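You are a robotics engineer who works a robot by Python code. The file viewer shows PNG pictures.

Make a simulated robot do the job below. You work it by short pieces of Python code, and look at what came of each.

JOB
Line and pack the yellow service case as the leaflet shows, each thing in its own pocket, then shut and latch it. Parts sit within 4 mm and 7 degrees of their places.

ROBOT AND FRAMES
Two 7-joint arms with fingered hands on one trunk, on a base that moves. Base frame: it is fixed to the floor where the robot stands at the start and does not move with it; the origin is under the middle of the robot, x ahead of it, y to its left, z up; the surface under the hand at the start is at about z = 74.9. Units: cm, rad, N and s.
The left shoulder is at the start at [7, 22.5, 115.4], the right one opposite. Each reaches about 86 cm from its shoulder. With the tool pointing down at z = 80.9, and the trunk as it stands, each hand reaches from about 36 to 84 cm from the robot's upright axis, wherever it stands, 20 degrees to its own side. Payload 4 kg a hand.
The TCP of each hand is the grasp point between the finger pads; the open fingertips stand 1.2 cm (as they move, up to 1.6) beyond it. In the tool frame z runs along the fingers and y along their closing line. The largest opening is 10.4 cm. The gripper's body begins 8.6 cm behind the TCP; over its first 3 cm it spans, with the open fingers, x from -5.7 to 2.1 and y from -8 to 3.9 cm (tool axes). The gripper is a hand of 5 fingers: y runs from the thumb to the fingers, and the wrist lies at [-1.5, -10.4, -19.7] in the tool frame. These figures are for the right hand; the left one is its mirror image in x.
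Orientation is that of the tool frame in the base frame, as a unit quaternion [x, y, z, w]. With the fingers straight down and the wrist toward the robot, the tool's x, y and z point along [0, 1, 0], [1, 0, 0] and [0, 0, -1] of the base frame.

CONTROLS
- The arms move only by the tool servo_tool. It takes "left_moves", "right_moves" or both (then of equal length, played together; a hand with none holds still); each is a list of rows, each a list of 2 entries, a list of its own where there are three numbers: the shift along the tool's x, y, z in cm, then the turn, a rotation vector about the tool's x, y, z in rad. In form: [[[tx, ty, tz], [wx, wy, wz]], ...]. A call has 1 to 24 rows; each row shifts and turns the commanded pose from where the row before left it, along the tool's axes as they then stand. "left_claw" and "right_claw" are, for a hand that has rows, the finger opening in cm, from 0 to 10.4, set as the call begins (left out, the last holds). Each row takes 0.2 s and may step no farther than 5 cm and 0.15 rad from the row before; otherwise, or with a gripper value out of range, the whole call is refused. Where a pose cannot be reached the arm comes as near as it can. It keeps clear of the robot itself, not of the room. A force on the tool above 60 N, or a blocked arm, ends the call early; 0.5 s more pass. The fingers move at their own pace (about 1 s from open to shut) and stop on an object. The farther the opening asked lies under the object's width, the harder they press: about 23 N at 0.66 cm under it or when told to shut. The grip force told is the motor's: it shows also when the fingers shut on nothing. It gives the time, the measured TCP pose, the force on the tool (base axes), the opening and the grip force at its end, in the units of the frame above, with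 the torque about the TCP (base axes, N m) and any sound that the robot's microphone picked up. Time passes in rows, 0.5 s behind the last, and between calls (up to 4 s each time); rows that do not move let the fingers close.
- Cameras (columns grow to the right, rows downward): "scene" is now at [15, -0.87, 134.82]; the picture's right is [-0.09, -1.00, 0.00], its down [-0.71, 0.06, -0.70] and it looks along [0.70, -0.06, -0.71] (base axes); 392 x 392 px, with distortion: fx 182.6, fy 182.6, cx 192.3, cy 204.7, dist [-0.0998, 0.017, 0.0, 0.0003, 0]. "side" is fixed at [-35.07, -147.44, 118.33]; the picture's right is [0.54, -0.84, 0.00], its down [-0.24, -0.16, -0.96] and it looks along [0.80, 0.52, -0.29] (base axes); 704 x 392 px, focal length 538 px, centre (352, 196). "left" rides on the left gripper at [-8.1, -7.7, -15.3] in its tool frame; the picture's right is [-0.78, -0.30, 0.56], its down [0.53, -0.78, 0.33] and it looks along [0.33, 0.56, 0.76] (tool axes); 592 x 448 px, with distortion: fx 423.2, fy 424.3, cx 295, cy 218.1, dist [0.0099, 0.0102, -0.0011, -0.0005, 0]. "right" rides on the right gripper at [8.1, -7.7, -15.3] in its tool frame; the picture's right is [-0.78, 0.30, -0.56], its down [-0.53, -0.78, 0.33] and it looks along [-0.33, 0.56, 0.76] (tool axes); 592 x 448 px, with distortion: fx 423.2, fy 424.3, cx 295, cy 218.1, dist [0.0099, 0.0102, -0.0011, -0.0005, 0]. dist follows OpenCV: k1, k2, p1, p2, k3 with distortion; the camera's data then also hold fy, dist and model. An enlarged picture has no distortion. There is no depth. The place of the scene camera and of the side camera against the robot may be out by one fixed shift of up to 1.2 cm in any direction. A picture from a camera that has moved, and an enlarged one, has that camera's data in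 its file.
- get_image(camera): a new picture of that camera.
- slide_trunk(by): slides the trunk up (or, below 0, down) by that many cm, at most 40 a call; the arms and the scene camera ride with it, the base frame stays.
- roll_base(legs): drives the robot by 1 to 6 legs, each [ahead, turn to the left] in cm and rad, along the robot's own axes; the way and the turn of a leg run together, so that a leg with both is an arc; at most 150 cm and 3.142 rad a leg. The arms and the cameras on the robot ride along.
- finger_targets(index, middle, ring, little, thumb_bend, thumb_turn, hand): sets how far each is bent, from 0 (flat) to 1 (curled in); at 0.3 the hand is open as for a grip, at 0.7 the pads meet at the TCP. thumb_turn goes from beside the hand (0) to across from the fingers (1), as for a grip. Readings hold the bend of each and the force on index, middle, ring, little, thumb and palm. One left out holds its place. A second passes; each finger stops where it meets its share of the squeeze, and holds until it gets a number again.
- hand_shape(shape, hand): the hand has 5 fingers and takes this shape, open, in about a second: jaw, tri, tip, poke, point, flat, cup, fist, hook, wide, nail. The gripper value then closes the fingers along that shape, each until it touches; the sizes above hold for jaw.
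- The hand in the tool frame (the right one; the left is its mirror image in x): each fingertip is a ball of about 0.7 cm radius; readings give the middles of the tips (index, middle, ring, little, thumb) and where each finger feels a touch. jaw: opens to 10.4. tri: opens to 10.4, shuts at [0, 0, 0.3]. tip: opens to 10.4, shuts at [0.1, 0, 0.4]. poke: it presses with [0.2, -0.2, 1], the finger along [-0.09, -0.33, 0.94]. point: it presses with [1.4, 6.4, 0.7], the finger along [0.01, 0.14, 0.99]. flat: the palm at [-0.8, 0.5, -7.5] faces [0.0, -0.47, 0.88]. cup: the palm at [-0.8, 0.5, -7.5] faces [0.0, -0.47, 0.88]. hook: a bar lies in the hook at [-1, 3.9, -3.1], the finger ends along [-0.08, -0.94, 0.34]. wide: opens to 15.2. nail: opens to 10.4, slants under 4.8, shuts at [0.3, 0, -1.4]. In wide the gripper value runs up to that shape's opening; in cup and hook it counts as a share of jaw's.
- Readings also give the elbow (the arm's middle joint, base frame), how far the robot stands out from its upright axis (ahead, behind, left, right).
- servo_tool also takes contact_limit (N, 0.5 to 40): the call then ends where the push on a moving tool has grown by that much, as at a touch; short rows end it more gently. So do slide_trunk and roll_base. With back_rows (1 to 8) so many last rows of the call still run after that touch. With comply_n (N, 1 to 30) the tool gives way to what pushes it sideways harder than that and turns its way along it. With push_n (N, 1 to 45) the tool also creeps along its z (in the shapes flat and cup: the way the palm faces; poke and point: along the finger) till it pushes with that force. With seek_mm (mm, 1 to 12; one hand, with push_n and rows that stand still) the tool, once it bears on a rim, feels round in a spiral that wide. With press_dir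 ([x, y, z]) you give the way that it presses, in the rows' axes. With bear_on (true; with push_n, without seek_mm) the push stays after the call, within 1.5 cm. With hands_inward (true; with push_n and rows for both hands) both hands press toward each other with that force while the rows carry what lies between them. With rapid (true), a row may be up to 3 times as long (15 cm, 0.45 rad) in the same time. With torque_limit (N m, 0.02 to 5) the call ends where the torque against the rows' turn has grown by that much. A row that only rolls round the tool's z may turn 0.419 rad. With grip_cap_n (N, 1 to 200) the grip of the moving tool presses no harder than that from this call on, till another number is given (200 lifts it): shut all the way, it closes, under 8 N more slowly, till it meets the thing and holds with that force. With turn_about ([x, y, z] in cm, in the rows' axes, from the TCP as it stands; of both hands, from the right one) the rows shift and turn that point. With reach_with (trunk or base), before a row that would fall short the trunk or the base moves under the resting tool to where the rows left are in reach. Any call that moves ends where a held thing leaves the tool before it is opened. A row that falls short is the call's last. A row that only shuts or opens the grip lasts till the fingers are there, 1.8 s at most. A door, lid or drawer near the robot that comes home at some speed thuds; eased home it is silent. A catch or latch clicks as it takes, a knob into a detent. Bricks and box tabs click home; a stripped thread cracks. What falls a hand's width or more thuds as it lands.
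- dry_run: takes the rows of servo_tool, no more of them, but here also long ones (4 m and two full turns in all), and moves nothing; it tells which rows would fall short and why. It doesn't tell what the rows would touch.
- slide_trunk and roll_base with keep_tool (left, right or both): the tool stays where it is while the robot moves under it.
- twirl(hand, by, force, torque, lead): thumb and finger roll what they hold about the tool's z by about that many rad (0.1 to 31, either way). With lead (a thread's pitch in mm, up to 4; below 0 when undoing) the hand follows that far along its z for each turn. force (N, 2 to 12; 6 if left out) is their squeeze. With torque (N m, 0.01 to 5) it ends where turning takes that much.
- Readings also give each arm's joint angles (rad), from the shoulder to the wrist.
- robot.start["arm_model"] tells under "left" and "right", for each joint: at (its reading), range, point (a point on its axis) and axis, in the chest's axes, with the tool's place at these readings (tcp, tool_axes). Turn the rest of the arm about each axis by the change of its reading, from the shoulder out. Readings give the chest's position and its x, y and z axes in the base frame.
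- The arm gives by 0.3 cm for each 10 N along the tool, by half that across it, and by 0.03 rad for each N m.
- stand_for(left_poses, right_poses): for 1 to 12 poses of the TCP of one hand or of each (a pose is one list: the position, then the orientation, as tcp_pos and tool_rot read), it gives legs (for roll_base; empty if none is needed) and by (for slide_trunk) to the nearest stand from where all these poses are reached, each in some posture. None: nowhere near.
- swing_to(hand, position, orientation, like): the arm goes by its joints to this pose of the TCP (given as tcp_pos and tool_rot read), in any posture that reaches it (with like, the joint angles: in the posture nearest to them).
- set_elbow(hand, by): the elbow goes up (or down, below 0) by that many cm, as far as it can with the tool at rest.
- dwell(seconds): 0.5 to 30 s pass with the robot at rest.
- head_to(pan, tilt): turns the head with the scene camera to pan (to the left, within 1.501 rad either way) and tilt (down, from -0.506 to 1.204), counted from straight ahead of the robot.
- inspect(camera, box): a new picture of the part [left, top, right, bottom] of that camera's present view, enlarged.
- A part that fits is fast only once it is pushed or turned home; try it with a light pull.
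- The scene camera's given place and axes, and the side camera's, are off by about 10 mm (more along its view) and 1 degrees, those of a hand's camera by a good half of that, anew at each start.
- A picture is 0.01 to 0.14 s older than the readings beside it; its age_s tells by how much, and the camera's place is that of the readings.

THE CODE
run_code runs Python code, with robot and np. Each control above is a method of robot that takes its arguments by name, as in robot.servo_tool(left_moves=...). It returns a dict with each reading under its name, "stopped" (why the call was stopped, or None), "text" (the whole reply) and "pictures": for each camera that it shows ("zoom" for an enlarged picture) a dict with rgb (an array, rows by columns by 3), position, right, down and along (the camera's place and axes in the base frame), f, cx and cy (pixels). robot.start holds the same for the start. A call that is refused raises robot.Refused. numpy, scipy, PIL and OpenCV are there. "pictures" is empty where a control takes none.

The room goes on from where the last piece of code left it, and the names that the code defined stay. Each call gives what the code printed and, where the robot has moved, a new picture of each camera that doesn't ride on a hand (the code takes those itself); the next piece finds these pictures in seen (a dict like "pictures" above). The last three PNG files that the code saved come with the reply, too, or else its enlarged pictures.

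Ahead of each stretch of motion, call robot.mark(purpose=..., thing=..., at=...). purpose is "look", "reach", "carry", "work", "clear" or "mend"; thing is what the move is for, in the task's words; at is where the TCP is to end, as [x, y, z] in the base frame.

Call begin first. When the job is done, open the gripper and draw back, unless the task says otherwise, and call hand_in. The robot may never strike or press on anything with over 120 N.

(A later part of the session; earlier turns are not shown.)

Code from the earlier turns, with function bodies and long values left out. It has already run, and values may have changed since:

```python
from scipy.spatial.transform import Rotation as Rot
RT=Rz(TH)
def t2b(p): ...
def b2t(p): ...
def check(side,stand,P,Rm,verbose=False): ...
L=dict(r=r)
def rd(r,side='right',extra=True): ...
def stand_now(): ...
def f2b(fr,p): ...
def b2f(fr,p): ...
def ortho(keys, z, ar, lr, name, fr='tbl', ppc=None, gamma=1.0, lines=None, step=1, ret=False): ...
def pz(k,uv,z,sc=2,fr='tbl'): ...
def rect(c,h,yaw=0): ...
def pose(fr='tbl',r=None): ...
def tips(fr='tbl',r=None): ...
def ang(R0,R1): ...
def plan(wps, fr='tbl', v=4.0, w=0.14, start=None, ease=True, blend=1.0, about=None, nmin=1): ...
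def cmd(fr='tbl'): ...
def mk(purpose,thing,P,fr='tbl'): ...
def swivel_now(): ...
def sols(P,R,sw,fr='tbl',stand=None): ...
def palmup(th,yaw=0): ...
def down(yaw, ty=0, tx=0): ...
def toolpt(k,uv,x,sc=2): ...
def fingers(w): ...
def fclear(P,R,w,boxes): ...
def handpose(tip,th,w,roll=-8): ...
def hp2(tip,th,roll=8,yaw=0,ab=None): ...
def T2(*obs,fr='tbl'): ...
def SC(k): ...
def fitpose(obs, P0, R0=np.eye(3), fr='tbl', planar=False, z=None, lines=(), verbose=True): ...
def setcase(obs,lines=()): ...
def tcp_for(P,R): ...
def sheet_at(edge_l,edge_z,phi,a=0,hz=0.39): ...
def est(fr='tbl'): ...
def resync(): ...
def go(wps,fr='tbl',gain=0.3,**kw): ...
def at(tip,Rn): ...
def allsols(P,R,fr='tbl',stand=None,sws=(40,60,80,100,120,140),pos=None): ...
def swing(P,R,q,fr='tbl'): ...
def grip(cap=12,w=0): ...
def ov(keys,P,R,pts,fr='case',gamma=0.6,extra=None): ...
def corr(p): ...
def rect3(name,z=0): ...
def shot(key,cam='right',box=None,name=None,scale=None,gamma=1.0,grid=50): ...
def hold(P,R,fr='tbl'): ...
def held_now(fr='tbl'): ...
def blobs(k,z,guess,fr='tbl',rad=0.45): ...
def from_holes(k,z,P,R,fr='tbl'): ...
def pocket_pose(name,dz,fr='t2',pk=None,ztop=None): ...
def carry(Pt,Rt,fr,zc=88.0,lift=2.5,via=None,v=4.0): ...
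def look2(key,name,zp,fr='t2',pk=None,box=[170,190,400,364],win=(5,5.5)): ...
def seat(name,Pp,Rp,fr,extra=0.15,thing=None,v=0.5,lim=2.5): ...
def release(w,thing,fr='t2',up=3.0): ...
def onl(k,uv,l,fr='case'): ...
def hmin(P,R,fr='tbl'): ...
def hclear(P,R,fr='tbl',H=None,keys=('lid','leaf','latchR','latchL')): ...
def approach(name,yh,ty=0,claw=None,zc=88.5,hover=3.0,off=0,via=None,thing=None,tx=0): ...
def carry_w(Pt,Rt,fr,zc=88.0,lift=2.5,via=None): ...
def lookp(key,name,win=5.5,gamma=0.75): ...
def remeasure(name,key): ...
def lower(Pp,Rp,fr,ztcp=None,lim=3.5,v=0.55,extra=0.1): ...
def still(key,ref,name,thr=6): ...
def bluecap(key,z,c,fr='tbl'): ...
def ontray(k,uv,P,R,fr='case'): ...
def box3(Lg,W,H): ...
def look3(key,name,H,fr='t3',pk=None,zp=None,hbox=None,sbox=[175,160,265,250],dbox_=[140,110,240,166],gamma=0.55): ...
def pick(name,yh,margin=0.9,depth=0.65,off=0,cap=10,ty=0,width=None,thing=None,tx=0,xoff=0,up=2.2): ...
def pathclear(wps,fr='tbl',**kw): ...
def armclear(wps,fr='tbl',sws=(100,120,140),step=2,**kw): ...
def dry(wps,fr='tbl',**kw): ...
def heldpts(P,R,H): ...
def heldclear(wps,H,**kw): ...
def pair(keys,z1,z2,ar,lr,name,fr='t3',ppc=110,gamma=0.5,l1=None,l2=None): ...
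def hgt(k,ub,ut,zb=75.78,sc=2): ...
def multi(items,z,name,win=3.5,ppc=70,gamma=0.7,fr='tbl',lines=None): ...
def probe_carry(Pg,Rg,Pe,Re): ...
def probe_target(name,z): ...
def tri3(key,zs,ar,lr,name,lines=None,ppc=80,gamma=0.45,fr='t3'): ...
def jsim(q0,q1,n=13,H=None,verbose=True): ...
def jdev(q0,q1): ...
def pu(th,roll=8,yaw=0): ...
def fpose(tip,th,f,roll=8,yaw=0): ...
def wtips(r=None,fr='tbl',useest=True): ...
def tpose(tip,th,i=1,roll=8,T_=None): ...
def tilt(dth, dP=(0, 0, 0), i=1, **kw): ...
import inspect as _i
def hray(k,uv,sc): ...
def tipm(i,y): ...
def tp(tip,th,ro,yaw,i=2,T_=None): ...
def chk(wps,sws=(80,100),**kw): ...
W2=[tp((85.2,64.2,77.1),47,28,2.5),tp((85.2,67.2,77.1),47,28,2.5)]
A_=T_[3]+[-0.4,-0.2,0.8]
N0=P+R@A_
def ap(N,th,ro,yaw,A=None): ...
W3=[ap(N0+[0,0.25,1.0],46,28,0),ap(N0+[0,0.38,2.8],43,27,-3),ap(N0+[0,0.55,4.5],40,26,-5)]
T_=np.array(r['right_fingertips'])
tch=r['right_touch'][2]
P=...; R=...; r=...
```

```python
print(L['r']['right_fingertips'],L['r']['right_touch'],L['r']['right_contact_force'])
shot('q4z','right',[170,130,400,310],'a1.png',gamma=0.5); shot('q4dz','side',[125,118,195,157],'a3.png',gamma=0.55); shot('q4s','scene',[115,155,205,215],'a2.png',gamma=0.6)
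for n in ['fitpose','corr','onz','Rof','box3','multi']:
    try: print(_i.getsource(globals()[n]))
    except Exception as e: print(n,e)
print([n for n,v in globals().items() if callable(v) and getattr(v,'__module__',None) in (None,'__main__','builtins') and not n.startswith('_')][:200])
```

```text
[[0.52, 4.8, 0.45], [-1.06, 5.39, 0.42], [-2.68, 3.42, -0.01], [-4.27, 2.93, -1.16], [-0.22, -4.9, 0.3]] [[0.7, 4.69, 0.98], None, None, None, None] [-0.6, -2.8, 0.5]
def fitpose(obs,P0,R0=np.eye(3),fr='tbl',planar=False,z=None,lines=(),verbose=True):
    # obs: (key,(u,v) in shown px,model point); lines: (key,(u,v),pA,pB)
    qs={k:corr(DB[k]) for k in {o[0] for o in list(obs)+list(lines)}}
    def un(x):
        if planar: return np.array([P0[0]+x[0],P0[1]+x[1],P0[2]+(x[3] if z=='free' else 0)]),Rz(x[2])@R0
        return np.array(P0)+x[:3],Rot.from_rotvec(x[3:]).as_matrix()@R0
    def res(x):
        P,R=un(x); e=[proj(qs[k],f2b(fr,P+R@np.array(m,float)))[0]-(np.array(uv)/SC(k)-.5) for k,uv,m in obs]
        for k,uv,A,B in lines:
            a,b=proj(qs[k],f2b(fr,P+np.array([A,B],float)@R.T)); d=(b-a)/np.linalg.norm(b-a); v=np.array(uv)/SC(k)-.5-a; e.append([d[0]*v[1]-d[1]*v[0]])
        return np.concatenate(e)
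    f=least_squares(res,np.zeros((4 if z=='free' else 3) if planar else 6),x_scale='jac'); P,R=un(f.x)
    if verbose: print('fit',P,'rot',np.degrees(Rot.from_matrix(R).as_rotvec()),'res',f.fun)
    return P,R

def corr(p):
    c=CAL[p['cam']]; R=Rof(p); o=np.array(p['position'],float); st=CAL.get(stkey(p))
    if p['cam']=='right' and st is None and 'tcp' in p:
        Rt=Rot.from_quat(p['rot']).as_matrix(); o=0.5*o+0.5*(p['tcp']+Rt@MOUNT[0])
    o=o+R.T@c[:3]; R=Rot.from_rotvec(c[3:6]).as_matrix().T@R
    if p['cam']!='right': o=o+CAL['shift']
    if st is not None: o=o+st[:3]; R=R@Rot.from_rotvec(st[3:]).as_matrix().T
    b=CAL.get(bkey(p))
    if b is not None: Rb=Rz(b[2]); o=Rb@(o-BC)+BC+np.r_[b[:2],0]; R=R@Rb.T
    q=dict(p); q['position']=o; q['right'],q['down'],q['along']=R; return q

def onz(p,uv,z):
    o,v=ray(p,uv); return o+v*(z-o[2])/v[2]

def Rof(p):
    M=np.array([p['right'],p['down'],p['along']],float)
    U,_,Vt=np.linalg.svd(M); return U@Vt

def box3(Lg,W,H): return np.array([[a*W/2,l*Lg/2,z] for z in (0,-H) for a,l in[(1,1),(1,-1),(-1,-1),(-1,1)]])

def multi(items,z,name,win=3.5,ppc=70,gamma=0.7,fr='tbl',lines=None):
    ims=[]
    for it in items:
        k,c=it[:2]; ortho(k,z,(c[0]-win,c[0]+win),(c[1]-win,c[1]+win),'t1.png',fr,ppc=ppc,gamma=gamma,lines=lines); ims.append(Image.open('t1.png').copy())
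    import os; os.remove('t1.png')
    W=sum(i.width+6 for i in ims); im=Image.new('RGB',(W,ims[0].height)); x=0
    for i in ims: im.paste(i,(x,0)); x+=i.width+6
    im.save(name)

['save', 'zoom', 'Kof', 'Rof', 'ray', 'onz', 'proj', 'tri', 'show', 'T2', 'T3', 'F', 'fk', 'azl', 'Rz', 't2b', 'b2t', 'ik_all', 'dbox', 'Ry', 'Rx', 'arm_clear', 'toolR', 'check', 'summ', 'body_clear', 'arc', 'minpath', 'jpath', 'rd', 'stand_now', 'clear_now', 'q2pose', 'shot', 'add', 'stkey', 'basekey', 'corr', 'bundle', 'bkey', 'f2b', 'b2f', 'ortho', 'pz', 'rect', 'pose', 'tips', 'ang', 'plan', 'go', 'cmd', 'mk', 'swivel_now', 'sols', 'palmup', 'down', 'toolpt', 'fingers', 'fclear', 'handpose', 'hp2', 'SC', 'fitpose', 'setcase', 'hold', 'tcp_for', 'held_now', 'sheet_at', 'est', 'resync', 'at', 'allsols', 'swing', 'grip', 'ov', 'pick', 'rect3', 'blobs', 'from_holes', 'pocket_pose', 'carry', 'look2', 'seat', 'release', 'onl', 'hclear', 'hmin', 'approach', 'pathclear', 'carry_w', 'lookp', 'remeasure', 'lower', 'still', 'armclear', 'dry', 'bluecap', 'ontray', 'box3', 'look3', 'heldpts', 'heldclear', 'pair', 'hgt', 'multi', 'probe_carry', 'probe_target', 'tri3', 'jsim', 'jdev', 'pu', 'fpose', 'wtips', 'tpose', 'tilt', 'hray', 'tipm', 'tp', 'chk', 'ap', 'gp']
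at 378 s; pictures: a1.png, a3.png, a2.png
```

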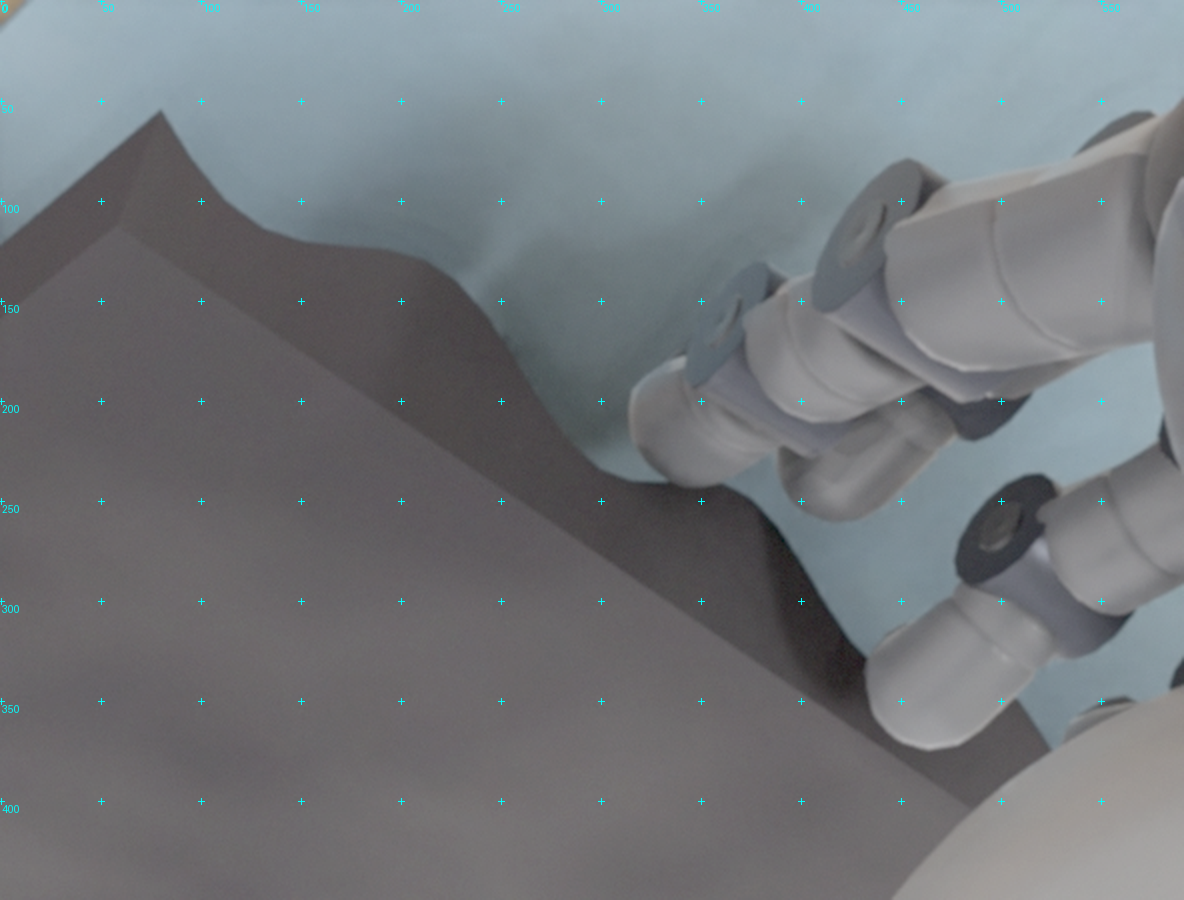

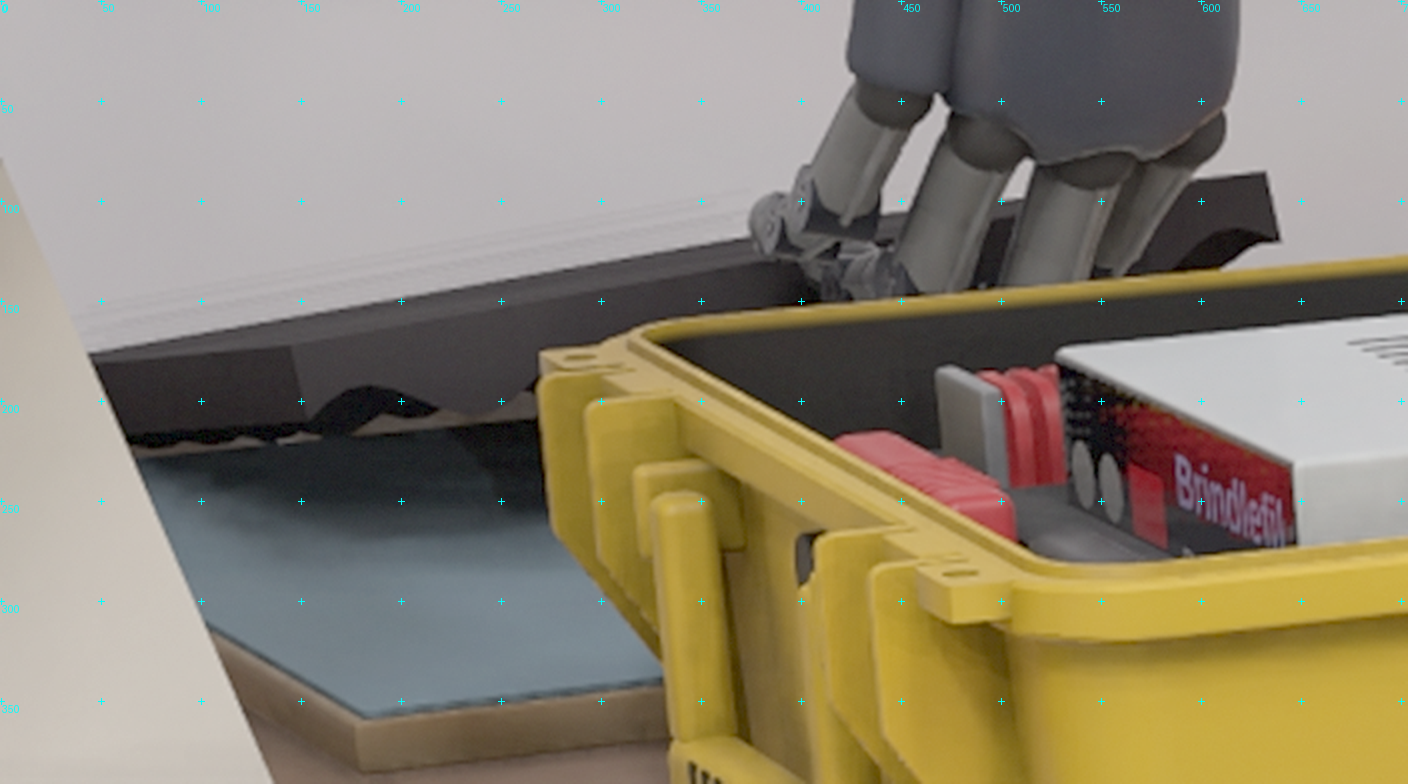

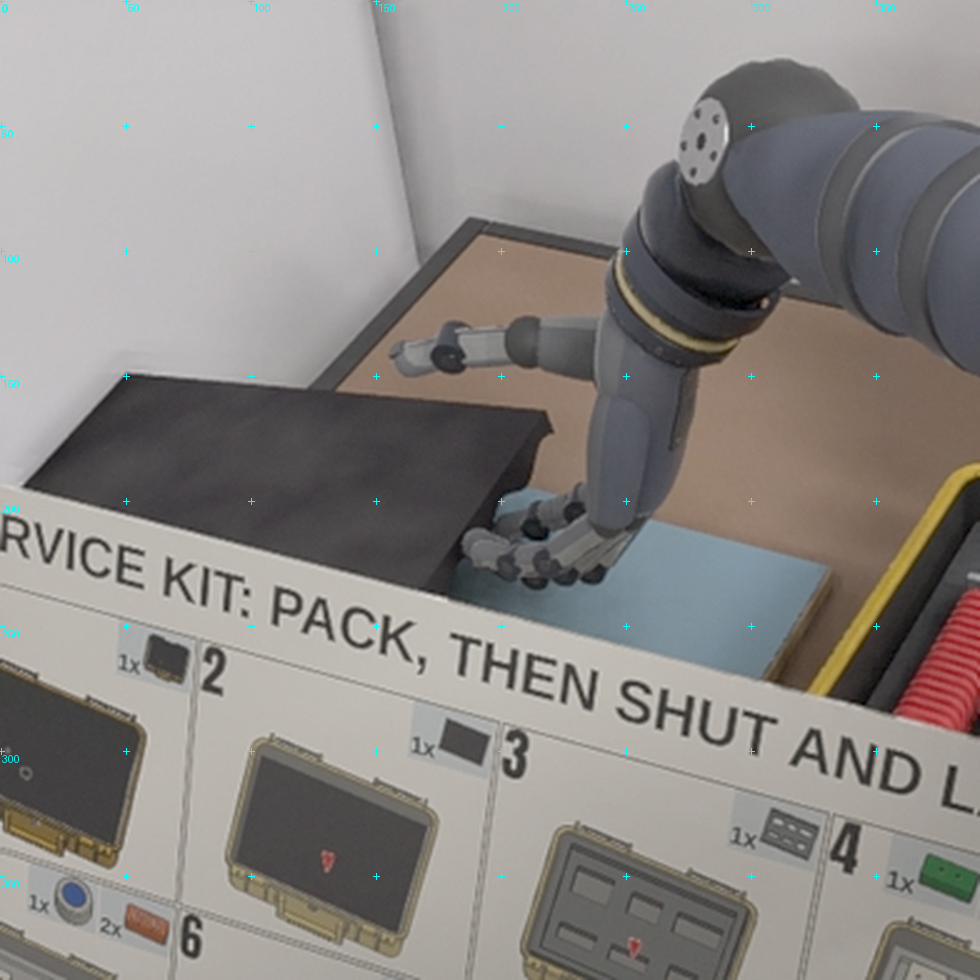

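```python
FW,FL_,FT=10.0,12.85,2.1
# foam frame: origin at centre of the top face
BRt,BRb,BLt,FLt,FRt,FRb=(FW,-FL_,0),(FW,-FL_,-FT),(FW,FL_,0),(-FW,FL_,0),(-FW,-FL_,0),(-FW,-FL_,-FT)
oh=[('q4z',(121,229),BRt),('q4z',(162,110),BRb),('q4',(12,647),BLt),('q4',(420,797),FLt)]
lh=[('q4z',(972,806),BRt,FRt),('q4z',(600,555),BRt,FRt),('q4',(583,762),FLt,FRt)]
Pf,Rf=fitpose(oh,[85,80,80],lines=lh)
def infoam(X,Pf,Rf): return (np.array(X)-Pf)@Rf+[0,FL_,FT]   # a, depth past the near face, height over the bottom
P,R=est(); print('tips rel E',infoam(wtips(),Pf,Rf)); print('touch',infoam(P+R@L['r']['right_touch'][0],Pf,Rf))
print('corners',np.round(Pf+np.array([BRt,BLt,FLt,FRt,BRb,FRb,(FW,FL_,-FT),(-FW,FL_,-FT)])@Rf.T,2))
os_=[('q4dz',(1266,172),BRt),('q4dz',(1279,241),BRb),('q4dz',(293,346),FRt),('q4s',(127,373),BLt),('q4s',(544,411),BRt),('q4s',(554,430),BRb)]
Pf2,Rf2=fitpose(oh+os_,[85,80,80],lines=lh+[('q4dz',(90,353),FLt,FRt),('q4s',(25,486),BLt,FLt)])
print('tips rel E',infoam(wtips(),Pf2,Rf2)); print('touch',infoam(P+R@L['r']['right_touch'][0],Pf2,Rf2)); print(Rf2.T@R)
```

```text
fit [84.4  82.03 77.61] rot [-7.01 -4.93  0.33] res [-0.96  3.78  2.66 -7.34  4.3   5.57 -1.56  1.82 -1.93 -2.18  6.44]
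tips rel E [[ 4.38 -2.52  2.06]
 [ 2.78 -2.9   1.68]
 [ 1.43 -3.1   3.88]
 [ 0.09 -4.31  4.78]
 [ 4.51 -0.59 11.59]]
touch [ 4.48 -1.96  2.03]
corners [[94.37 69.39 80.03]
 [94.36 94.89 76.89]
 [74.43 94.67 75.19]
 [74.44 69.17 78.32]
 [94.55 69.13 77.96]
 [74.63 68.91 76.25]
 [94.54 94.64 74.82]
 [74.61 94.42 73.11]]
fit [84.98 80.24 79.26] rot [-9.8  -5.33  0.72] res [ -5.39   7.71   4.72 -17.63  -0.88   5.47   4.58   3.11  -4.    -9.08   1.55   7.16  -9.67  -0.89  -1.83  -0.93  -0.49  -3.04   0.8    2.86  -0.51  -3.89  -2.6   -6.33  -1.48]
tips rel E [[ 3.56 -0.49  0.02]
 [ 1.96 -0.84 -0.36]
 [ 0.62 -1.13  1.83]
 [-0.72 -2.38  2.69]
 [ 3.78  0.98  9.64]]
touch [3.67 0.07 0.03]
[[ 0.98 -0.09 -0.15]
 [ 0.14 -0.18  0.97]
 [-0.12 -0.98 -0.16]]
at 378 s; pictures: none, as the robot has not moved
```

```python
mk('reach','lid foam',est()[0])
r=rd(robot.finger_targets(middle=0.27,ring=0.24,little=0.2,hand='right')); print(r['right_fingertips'],r['right_bend'])
print('tips rel E',infoam(wtips(),Pf2,Rf2),wtips())
shot('q5z','right',[170,130,400,310],'a1.png',gamma=0.5); shot('q5dz','side',[125,118,195,157],'a3.png',gamma=0.55); shot('q5s','scene',[115,155,205,215],'a2.png',gamma=0.6)
```

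```text
t 379.6 stop None | tcp [105.73  34.97  84.62] tbl [88.11 68.1  84.62] F [0.1, 0.1, 0.3] T [0.01, -0.03, 0.01] w 9.28 gf 0.1
   q [1.079, 0.714, -1.051, 0.597, -1.443, 0.988, -0.895] elb [ 70.98  28.93 108.25] chest [24.43, 10.73, 119.57] ff [0.0, 0.0, 0.0, 0.0, 0.1, 0.0] clear {'leaf': (3.4, 20.4), 'table': (22.9, 5.3), 'case': (15.1, 8.0), 'stack': (14.9, -2.7)}
[[0.62, 5.78, 0.37], [-1.05, 6.45, 0.25], [-2.76, 5.95, -0.17], [-4.29, 5.03, -1.71], [-0.22, -4.9, 0.3]] [0.3, 0.27, 0.31, 0.39, 0.4, 0.99]
tips rel E [[ 3.58 -0.73 -0.93]
 [ 1.89 -1.19 -1.37]
 [ 0.32 -1.74 -0.61]
 [-0.86 -3.29  0.72]
 [ 3.78  0.98  9.64]] [[88.89 66.42 78.92]
 [87.25 65.86 78.42]
 [85.62 65.41 79.12]
 [84.33 64.09 80.58]
 [88.09 69.9  89.02]]
at 380 s; pictures: scene, side, a1.png, a3.png, a2.png
```

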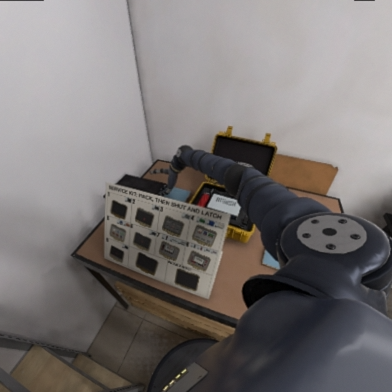

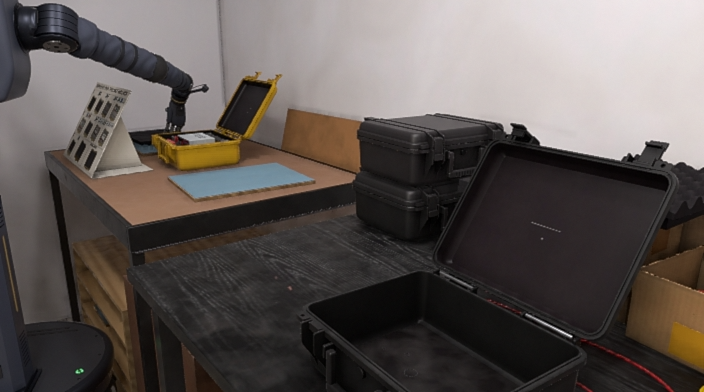

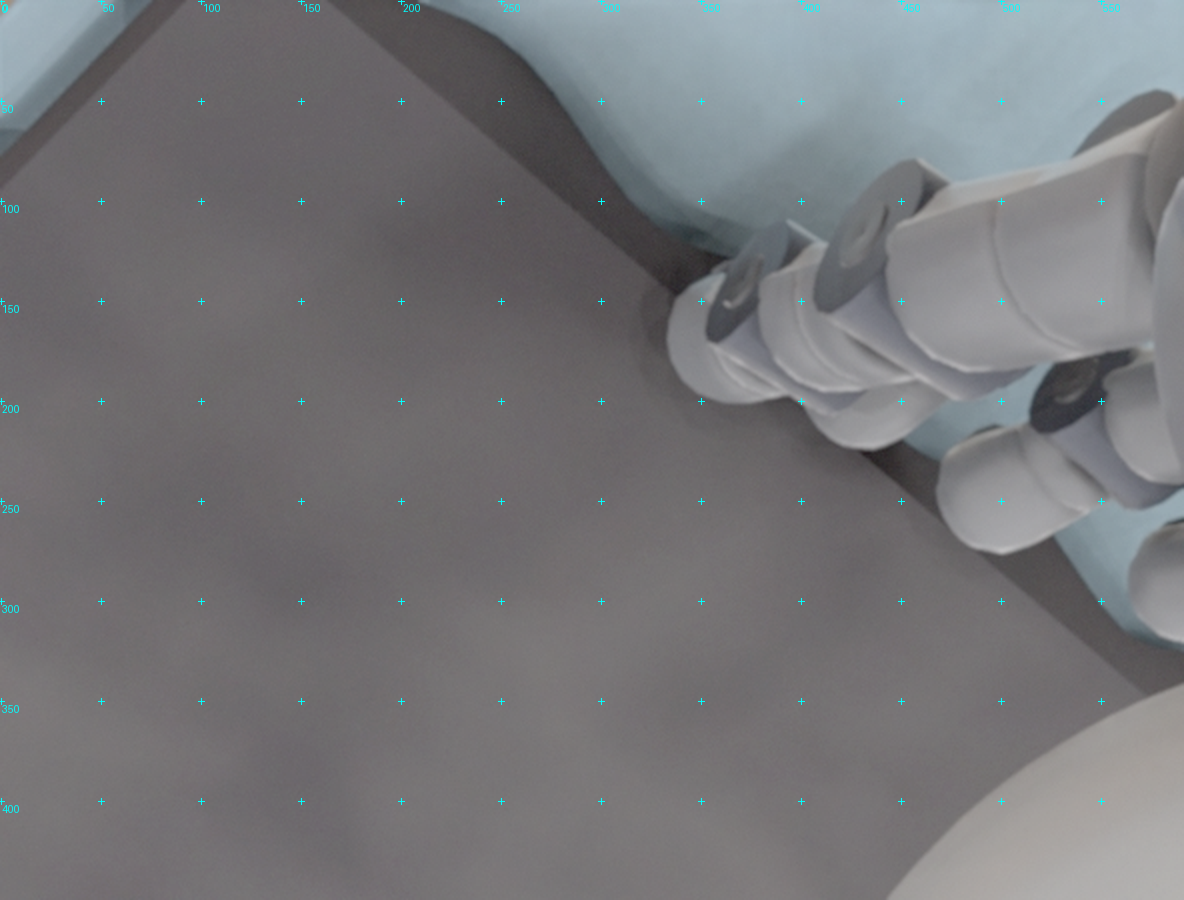

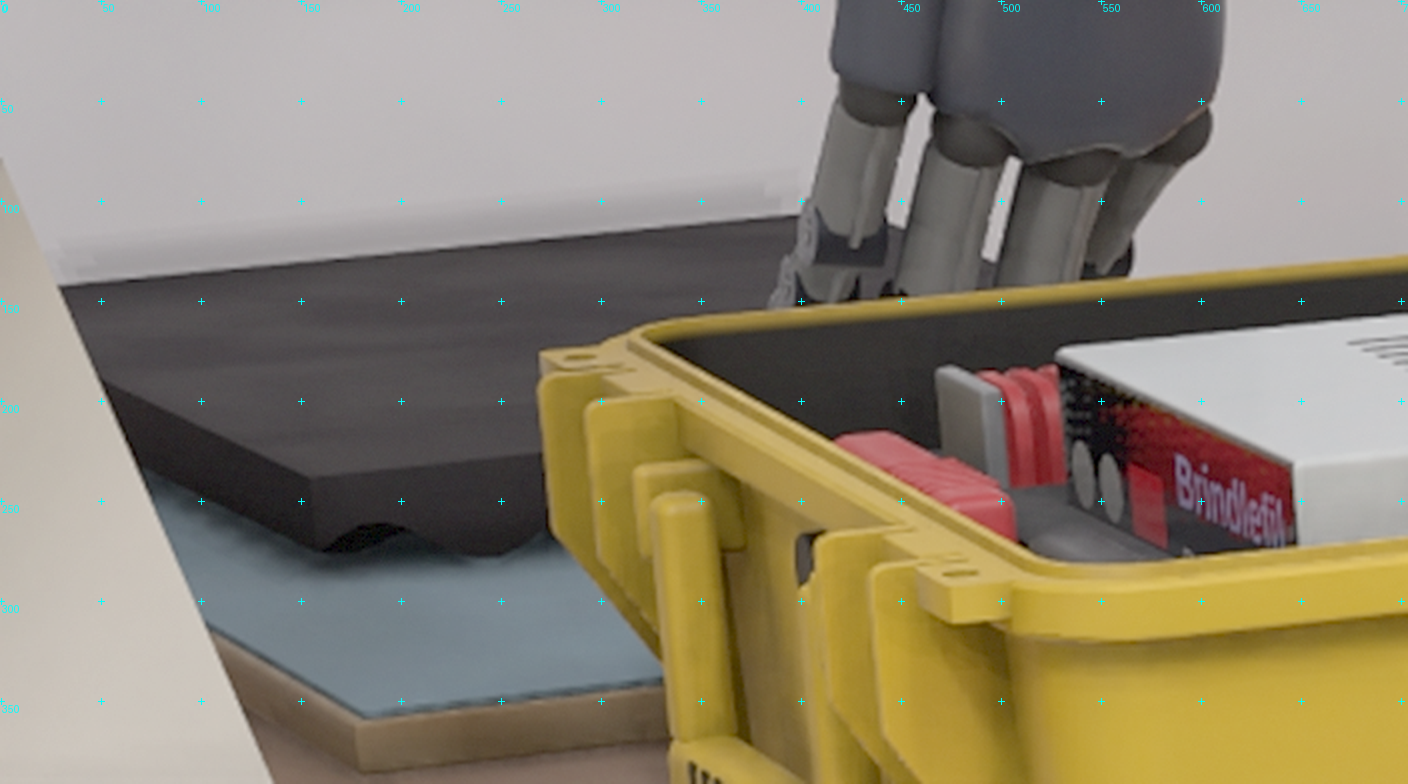

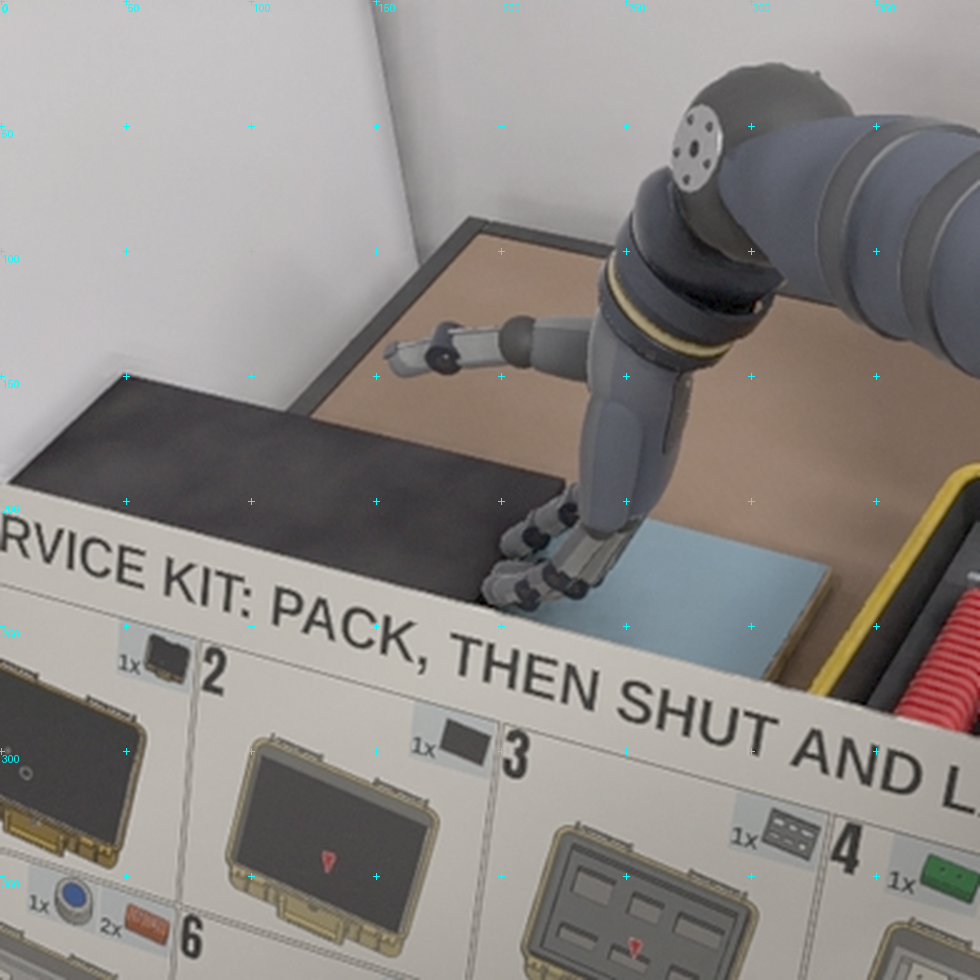

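```python
r=rd(robot.dwell(seconds=0.5)); print(r['right_fingertips'],r['right_bend']); P,R=pose(); L['est']=(t2b(P),RT@R)
shot('q6','right',None,'a1.png',gamma=0.6)
print('BRt',pz('q5s',(565,480),77.92,2.5),'BLt',pz('q5s',(122,373),77.92,2.5),'FRt',pz('q5dz',(310,477),77.92,2), 'earlier',pz('q2s',(107,365),77.92,2.5),pz('q2d',(373,506),77.92,2))
print('edge',pz('q5z',(330,0),77.92,2),pz('q5z',(680,293),77.92,2),pz('q5z',(1148,695),77.92,2))
TJ=np.array([[0.61,3.3,0.36],[-1.09,3.3,0.4],[-2.69,3.4,0],[-4.23,3.45,-1.21],[-0.1,-3.3,0.3]])
for tip,th,ro in [((85.2,66.4,77.25),22,-6),((85.2,66.8,80.2),22,-6),((85.2,66.9,80.2),21,8),((85.2,66.9,80.2),20,20),((85.2,69.5,80.2),22,8)]:
    P_,R_=tp(tip,th,ro,0,0,TJ); d,res=check('right',stand_now(),P_,R_); print(tip,th,ro,'d %.1f'%d,{s:(c,round(float(q[5]),2),round(float(q[6]),2)) for s,c,q,mg in res if s in (60,80,100) and q[5]>0},np.round((TJ-TJ[0])@R_.T,2)[1:4].tolist())
print(swivel_now())
```

```text
t 380.1 stop None | tcp [105.74  34.96  84.61] tbl [88.12 68.1  84.61] F [-0.3, -0.1, 0.4] T [-0.02, -0.02, 0.01] w 9.31 gf 0.0
   q [1.079, 0.714, -1.051, 0.597, -1.443, 0.988, -0.895] elb [ 70.98  28.93 108.25] chest [24.52, 10.72, 119.54] ff [0.1, 0.1, 0.0, 0.1, 0.0, 0.0] clear {'leaf': (3.4, 20.5), 'table': (22.8, 5.2), 'case': (15.0, 8.0), 'stack': (14.8, -2.8)}
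[[0.62, 5.78, 0.37], [-1.05, 6.45, 0.25], [-2.8, 6.43, -0.18], [-4.35, 5.73, -2.03], [-0.26, -4.85, 0.27]] [0.3, 0.27, 0.27, 0.32, 0.42, 0.99]
BRt [94.94 67.1  77.92] BLt [94.74 93.03 77.92] FRt [75.43 67.16 77.92] earlier [95.06 92.96 77.92] [75.77 67.3  77.92]
edge [94.12 67.09 77.92] [89.21 66.97 77.92] [80.71 66.88 77.92]
(85.2, 66.4, 77.25) 22 -6 d 60.4 {60: (-0.0, 1.01, -0.71), 80: (3.0, 0.87, -0.69), 100: (5.6, 0.73, -0.74)} [[-1.69, -0.13, 0.05], [-3.24, -0.69, 0.17], [-4.65, -1.97, 0.64]]
(85.2, 66.8, 80.2) 22 -6 d 59.6 {60: (1.1, 1.06, -0.65), 80: (4.4, 0.91, -0.63), 100: (7.2, 0.76, -0.67)} [[-1.69, -0.13, 0.05], [-3.24, -0.69, 0.17], [-4.65, -1.97, 0.64]]
(85.2, 66.9, 80.2) 21 8 d 56.7 {60: (1.2, 0.97, -0.19), 80: (4.6, 0.8, -0.09), 100: (7.8, 0.62, -0.03)} [[-1.68, 0.26, -0.1], [-3.32, 0.06, -0.13], [-5.01, -0.88, 0.18]]
(85.2, 66.9, 80.2) 20 20 d 55.1 {60: (0.6, 0.97, 0.18), 80: (4.0, 0.83, 0.36), 100: (7.0, 0.66, 0.53)} [[-1.58, 0.58, -0.21], [-3.22, 0.71, -0.36], [-5.09, 0.12, -0.2]]
(85.2, 69.5, 80.2) 22 8 d 58.6 {60: (-0.5, 0.96, -0.22), 80: (3.3, 0.81, -0.13), 100: (6.7, 0.65, -0.1)} [[-1.68, 0.26, -0.1], [-3.32, 0.06, -0.13], [-5.01, -0.87, 0.19]]
(73.98588336076254, 62.34891444245354)
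at 380 s; pictures: scene, side, a1.png
```

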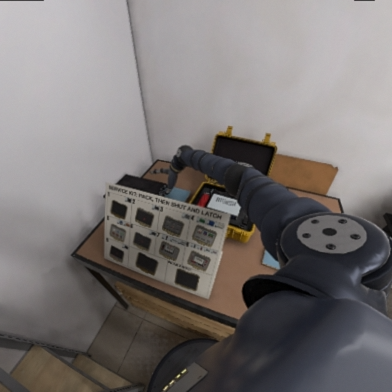

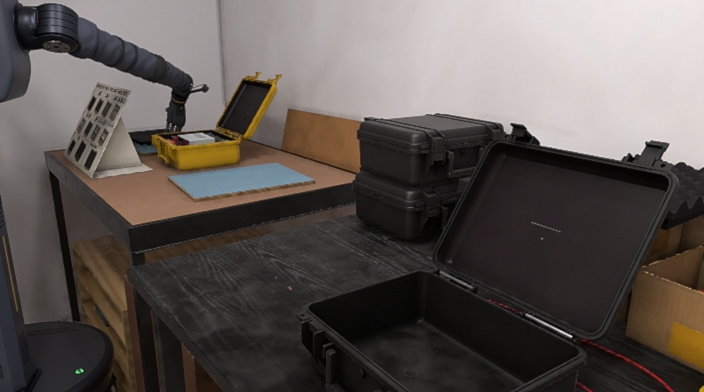

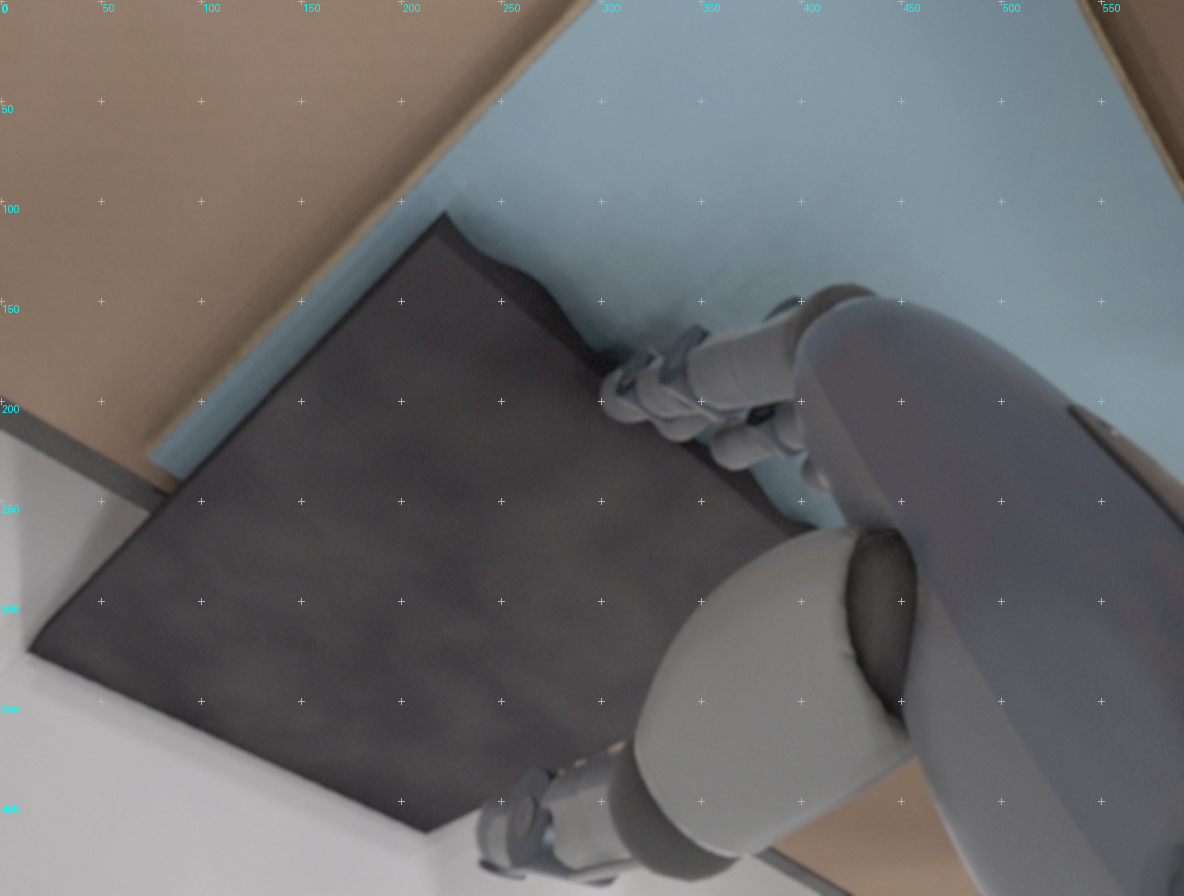

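```python
mk('mend','lid foam',est()[0])
r=rd(robot.set_elbow(hand='right',by=2.5)); print(swivel_now()); P,R=pose(); L['est']=(t2b(P),RT@R)
W5=[tp((87.2,65.3,80.6),20.5,-9,1.5,0,TJ),tp((85.6,65.3,78.4),22,-9,3,0,TJ),tp((85.3,65.6,77.2),22,-9,3,0,TJ)]
chk(W5,v=0.7,w=0.05,about=TJ[0],blend=0.8)
if dry(W5,v=0.7,w=0.05,about=TJ[0],blend=0.8):
    mk('mend','lid foam',W5[-1][0])
    r=go(W5,v=0.7,w=0.05,about=TJ[0],blend=0.8,claw=5.2,grip_cap_n=40,contact_limit=5)
    print(r['right_fingertips'],wtips(useest=False),r['right_bend'],swivel_now())
shot('q7z','right',[170,130,400,310],'a1.png',gamma=0.5); shot('q7s','scene',[115,155,205,215],'a2.png',gamma=0.6)
```

```text
t 381.4 stop None | tcp [105.71  34.99  84.61] tbl [88.09 68.12 84.61] F [0.2, 0.5, 0.8] T [0.0, -0.02, -0.02] w 9.24 gf 0.0
   q [1.197, 0.749, -1.447, 0.606, -1.108, 0.887, -0.925] elb [ 71.67  29.32 110.5 ] chest [24.49, 10.75, 119.44] ff [0.1, 0.0, 0.0, 0.0, 0.1, 0.0] clear {'leaf': (5.4, 20.5), 'lid': (14.4, 9.9), 'table': (22.7, 5.2), 'case': (15.0, 8.0), 'stack': (14.7, -2.8)}
(92.95538890012814, 62.28006957713949)
[85.44 65.25 78.43] d 62.2 rim 7.4 {80: (4.0, 0.95, -0.88), 100: (6.1, 0.85, -0.94)}
[85.26 64.96 78.34] d 62.0 rim 7.1 {80: (4.1, 0.95, -0.88), 100: (6.3, 0.85, -0.94)}
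[84.92 64.39 78.17] d 61.7 rim 6.5 {80: (4.2, 0.96, -0.88), 100: (6.5, 0.85, -0.93)}
[84.58 63.81 78.  ] d 61.4 rim 6.0 {80: (4.3, 0.96, -0.87), 100: (6.7, 0.84, -0.93)}
[84.24 63.27 77.8 ] d 61.1 rim 5.4 {80: (4.5, 0.96, -0.87), 100: (6.9, 0.84, -0.93)}
[83.88 62.96 77.45] d 60.9 rim 5.1 {80: (4.4, 0.97, -0.87), 100: (6.9, 0.84, -0.93)}
[83.51 62.89 76.95] d 60.9 rim 5.1 {80: (4.2, 0.96, -0.87), 100: (6.7, 0.84, -0.93)}
[83.13 62.85 76.43] d 60.9 rim 5.1 {80: (4.0, 0.96, -0.87), 100: (6.4, 0.84, -0.93)}
[82.76 62.82 75.9 ] d 60.9 rim 5.1 {80: (3.8, 0.96, -0.87), 100: (6.2, 0.84, -0.93)}
[82.49 62.87 75.33] d 61.0 rim 5.2 {80: (3.5, 0.96, -0.88), 100: (5.8, 0.83, -0.94)}
[82.31 63.01 74.71] d 61.2 rim 5.3 {80: (3.1, 0.95, -0.89), 100: (5.4, 0.83, -0.95)}
[82.23 63.09 74.39] d 61.3 rim 5.4 {80: (2.9, 0.94, -0.9), 100: (5.2, 0.83, -0.95)}
11 every row is in reach

t 384.5 stop None | tcp [102.08  34.4   80.64] tbl [84.86 66.35 80.64] F [-0.3, -1.5, 3.0] T [-0.14, 0.0, -0.02] w 5.15 gf 0.1
   q [1.124, 0.784, -1.456, 0.717, -1.119, 0.859, -0.934] elb [ 71.87  27.58 109.09] chest [24.36, 10.73, 119.52] ff [0.1, 3.1, 0.0, 0.1, 0.0, 0.1] clear {'leaf': (4.8, 19.3), 'lid': (13.8, 9.2), 'table': (19.3, 1.3), 'case': (11.4, 4.8), 'stack': (11.3, -5.8)}
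   right_touch [None, [-1.03, 5.2, -0.55], None, None, None]
   rows 11 tbl [84.86 66.35 80.64] err [ 0.15 -0.03  0.21] rot err [ 0.07  0.13 -0.14]
[[0.65, 3.27, 0.5], [-1.11, 3.08, 0.36], [-2.65, 3.4, 0.01], [-4.31, 3.63, -1.25], [-0.02, -3.35, 0.29]] [[85.45 65.71 77.38]
 [83.75 65.32 77.72]
 [82.32 64.58 77.64]
 [80.95 63.03 77.99]
 [84.72 67.86 83.64]] [0.5, 0.52, 0.5, 0.5, 0.5, 1.0] (95.16900549709709, 61.337875511699416)
at 385 s; pictures: scene, side, a1.png, a2.png
```

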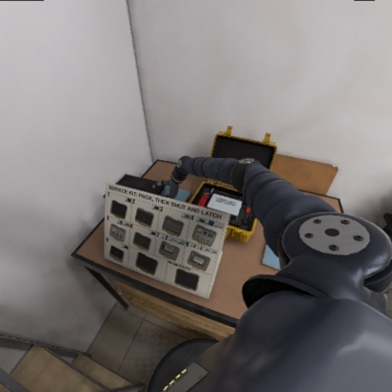

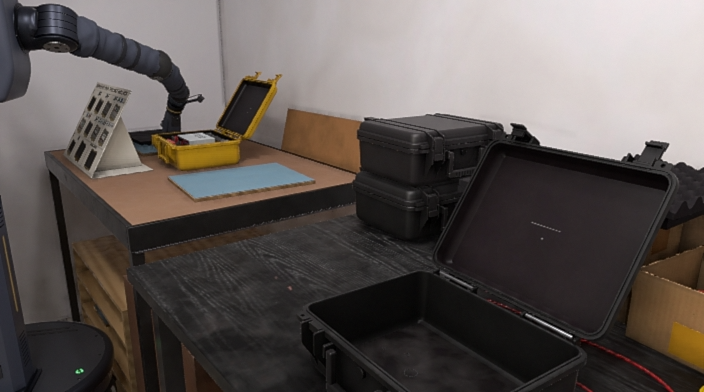

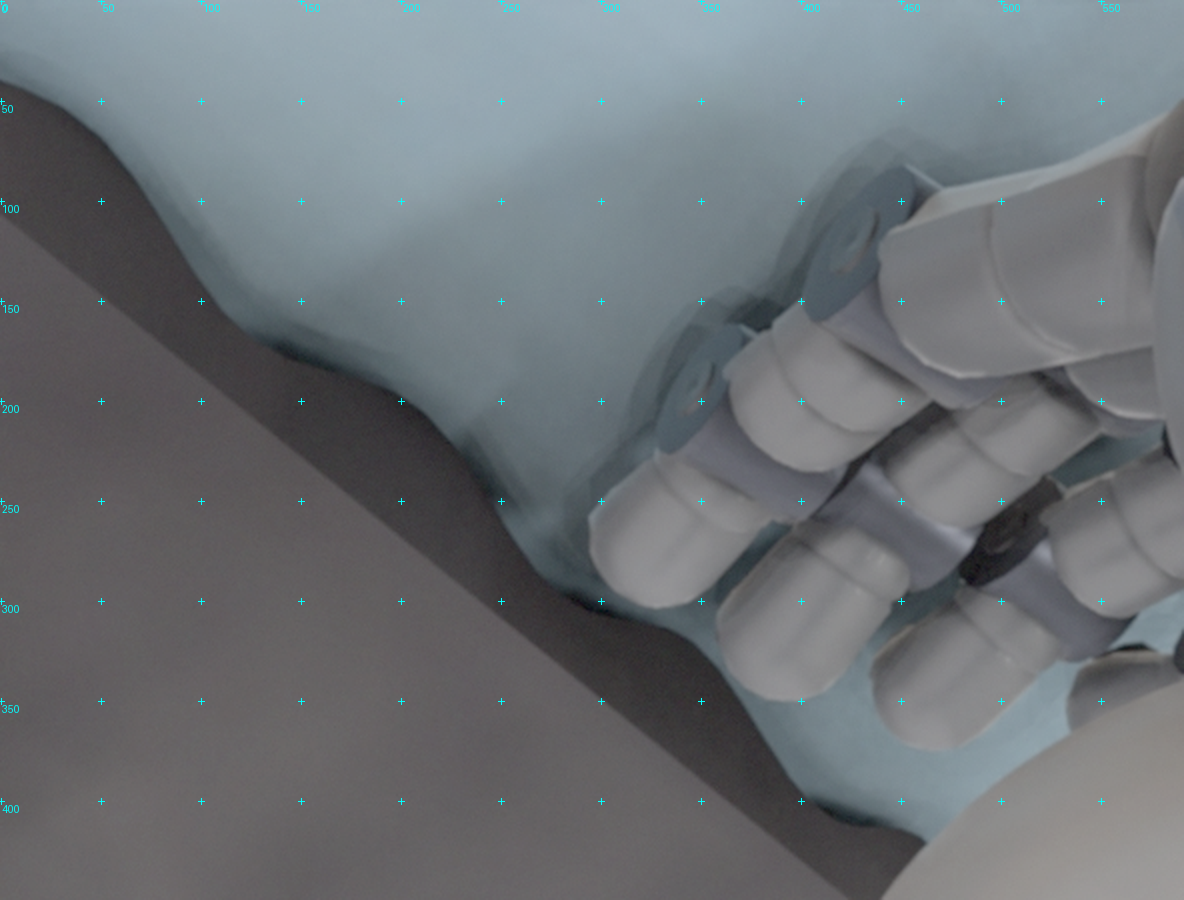

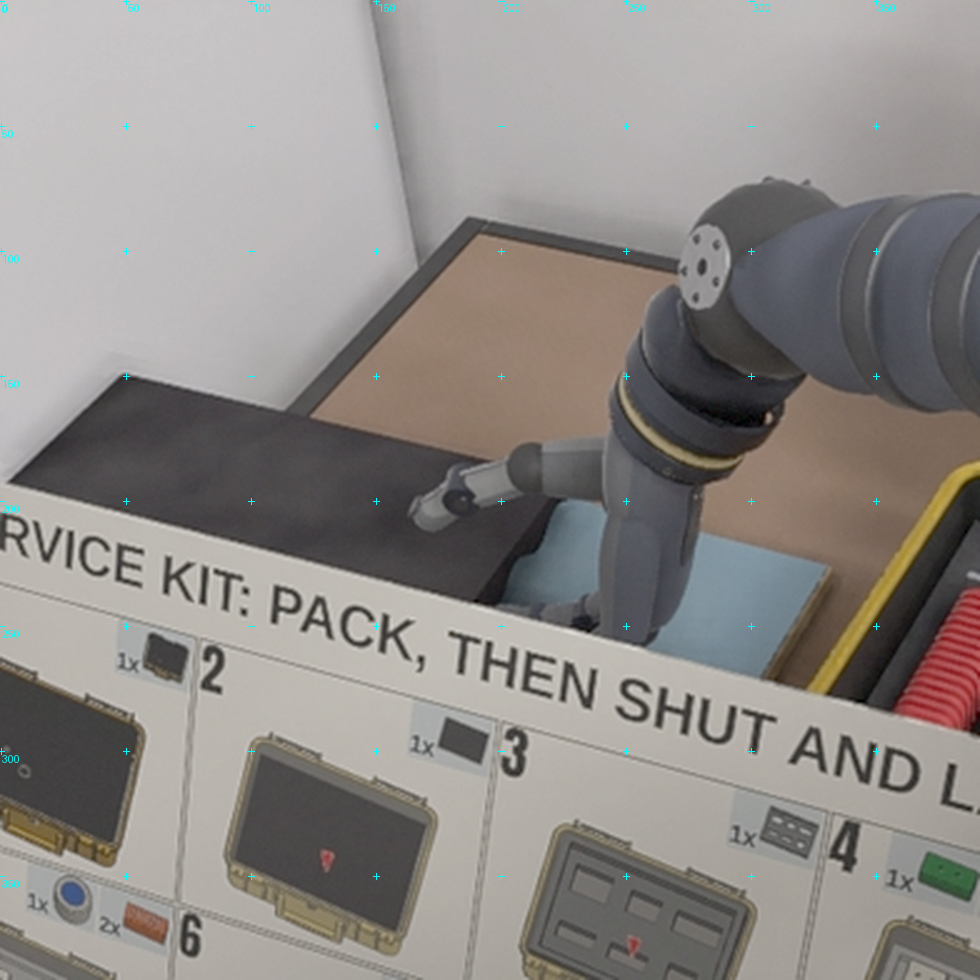

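```python
Pc,Rc=b2t(L['cmd'][0]),RT.T@L['cmd'][1]; print('cmd tip',Pc+Rc@TJ[0],'est',est()[0]+est()[1]@TJ[0])
W6=[tp((85.3,66.0,77.5),23.5,-9,3,0,TJ),tp((85.3,66.85,77.5),24,-9,3,0,TJ)]
mk('work','lid foam',W6[-1][0])
r=go(W6,v=0.3,w=0.03,about=TJ[0],blend=0.5,contact_limit=10)
print(r['right_fingertips'],wtips(useest=False),r['right_bend'],swivel_now())
shot('q8z','right',[170,130,400,310],'a1.png',gamma=0.5)
```

```text
cmd tip [85.3 65.6 77.2] est [85.3 65.6 77.2]
t 386.2 stop None | tcp [102.49  35.49  80.83] tbl [84.88 67.52 80.83] F [-1.7, -3.4, 1.6] T [-0.16, 0.09, -0.04] w 5.34 gf 0.1
   q [1.161, 0.71, -1.471, 0.609, -1.136, 0.92, -0.932] elb [ 71.15  29.77 109.32] chest [24.37, 10.73, 119.51] ff [4.4, 0.0, 0.0, 0.0, 0.0, 0.0] clear {'leaf': (4.2, 19.0), 'table': (20.1, 1.7), 'case': (12.7, 6.4), 'stack': (12.1, -5.3)}
   right_touch [[0.91, 3.65, 1.2], None, None, None, None]
   rows 6 tbl [84.88 67.52 80.83] err [ 0.18 -0.23  0.13] rot err [-0.41  0.12 -0.26]
[[0.7, 3.41, 0.46], [-1.08, 3.45, 0.38], [-2.65, 3.4, 0.01], [-4.31, 3.63, -1.25], [-0.02, -3.35, 0.29]] [[85.54 66.65 77.49]
 [83.81 66.23 77.61]
 [82.34 65.62 77.91]
 [80.97 64.09 78.32]
 [84.75 69.16 83.76]] [0.49, 0.49, 0.5, 0.5, 0.5, 1.0] (94.41675351654155, 62.2571520493394)
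at 386 s; pictures: scene, side, a1.png
```

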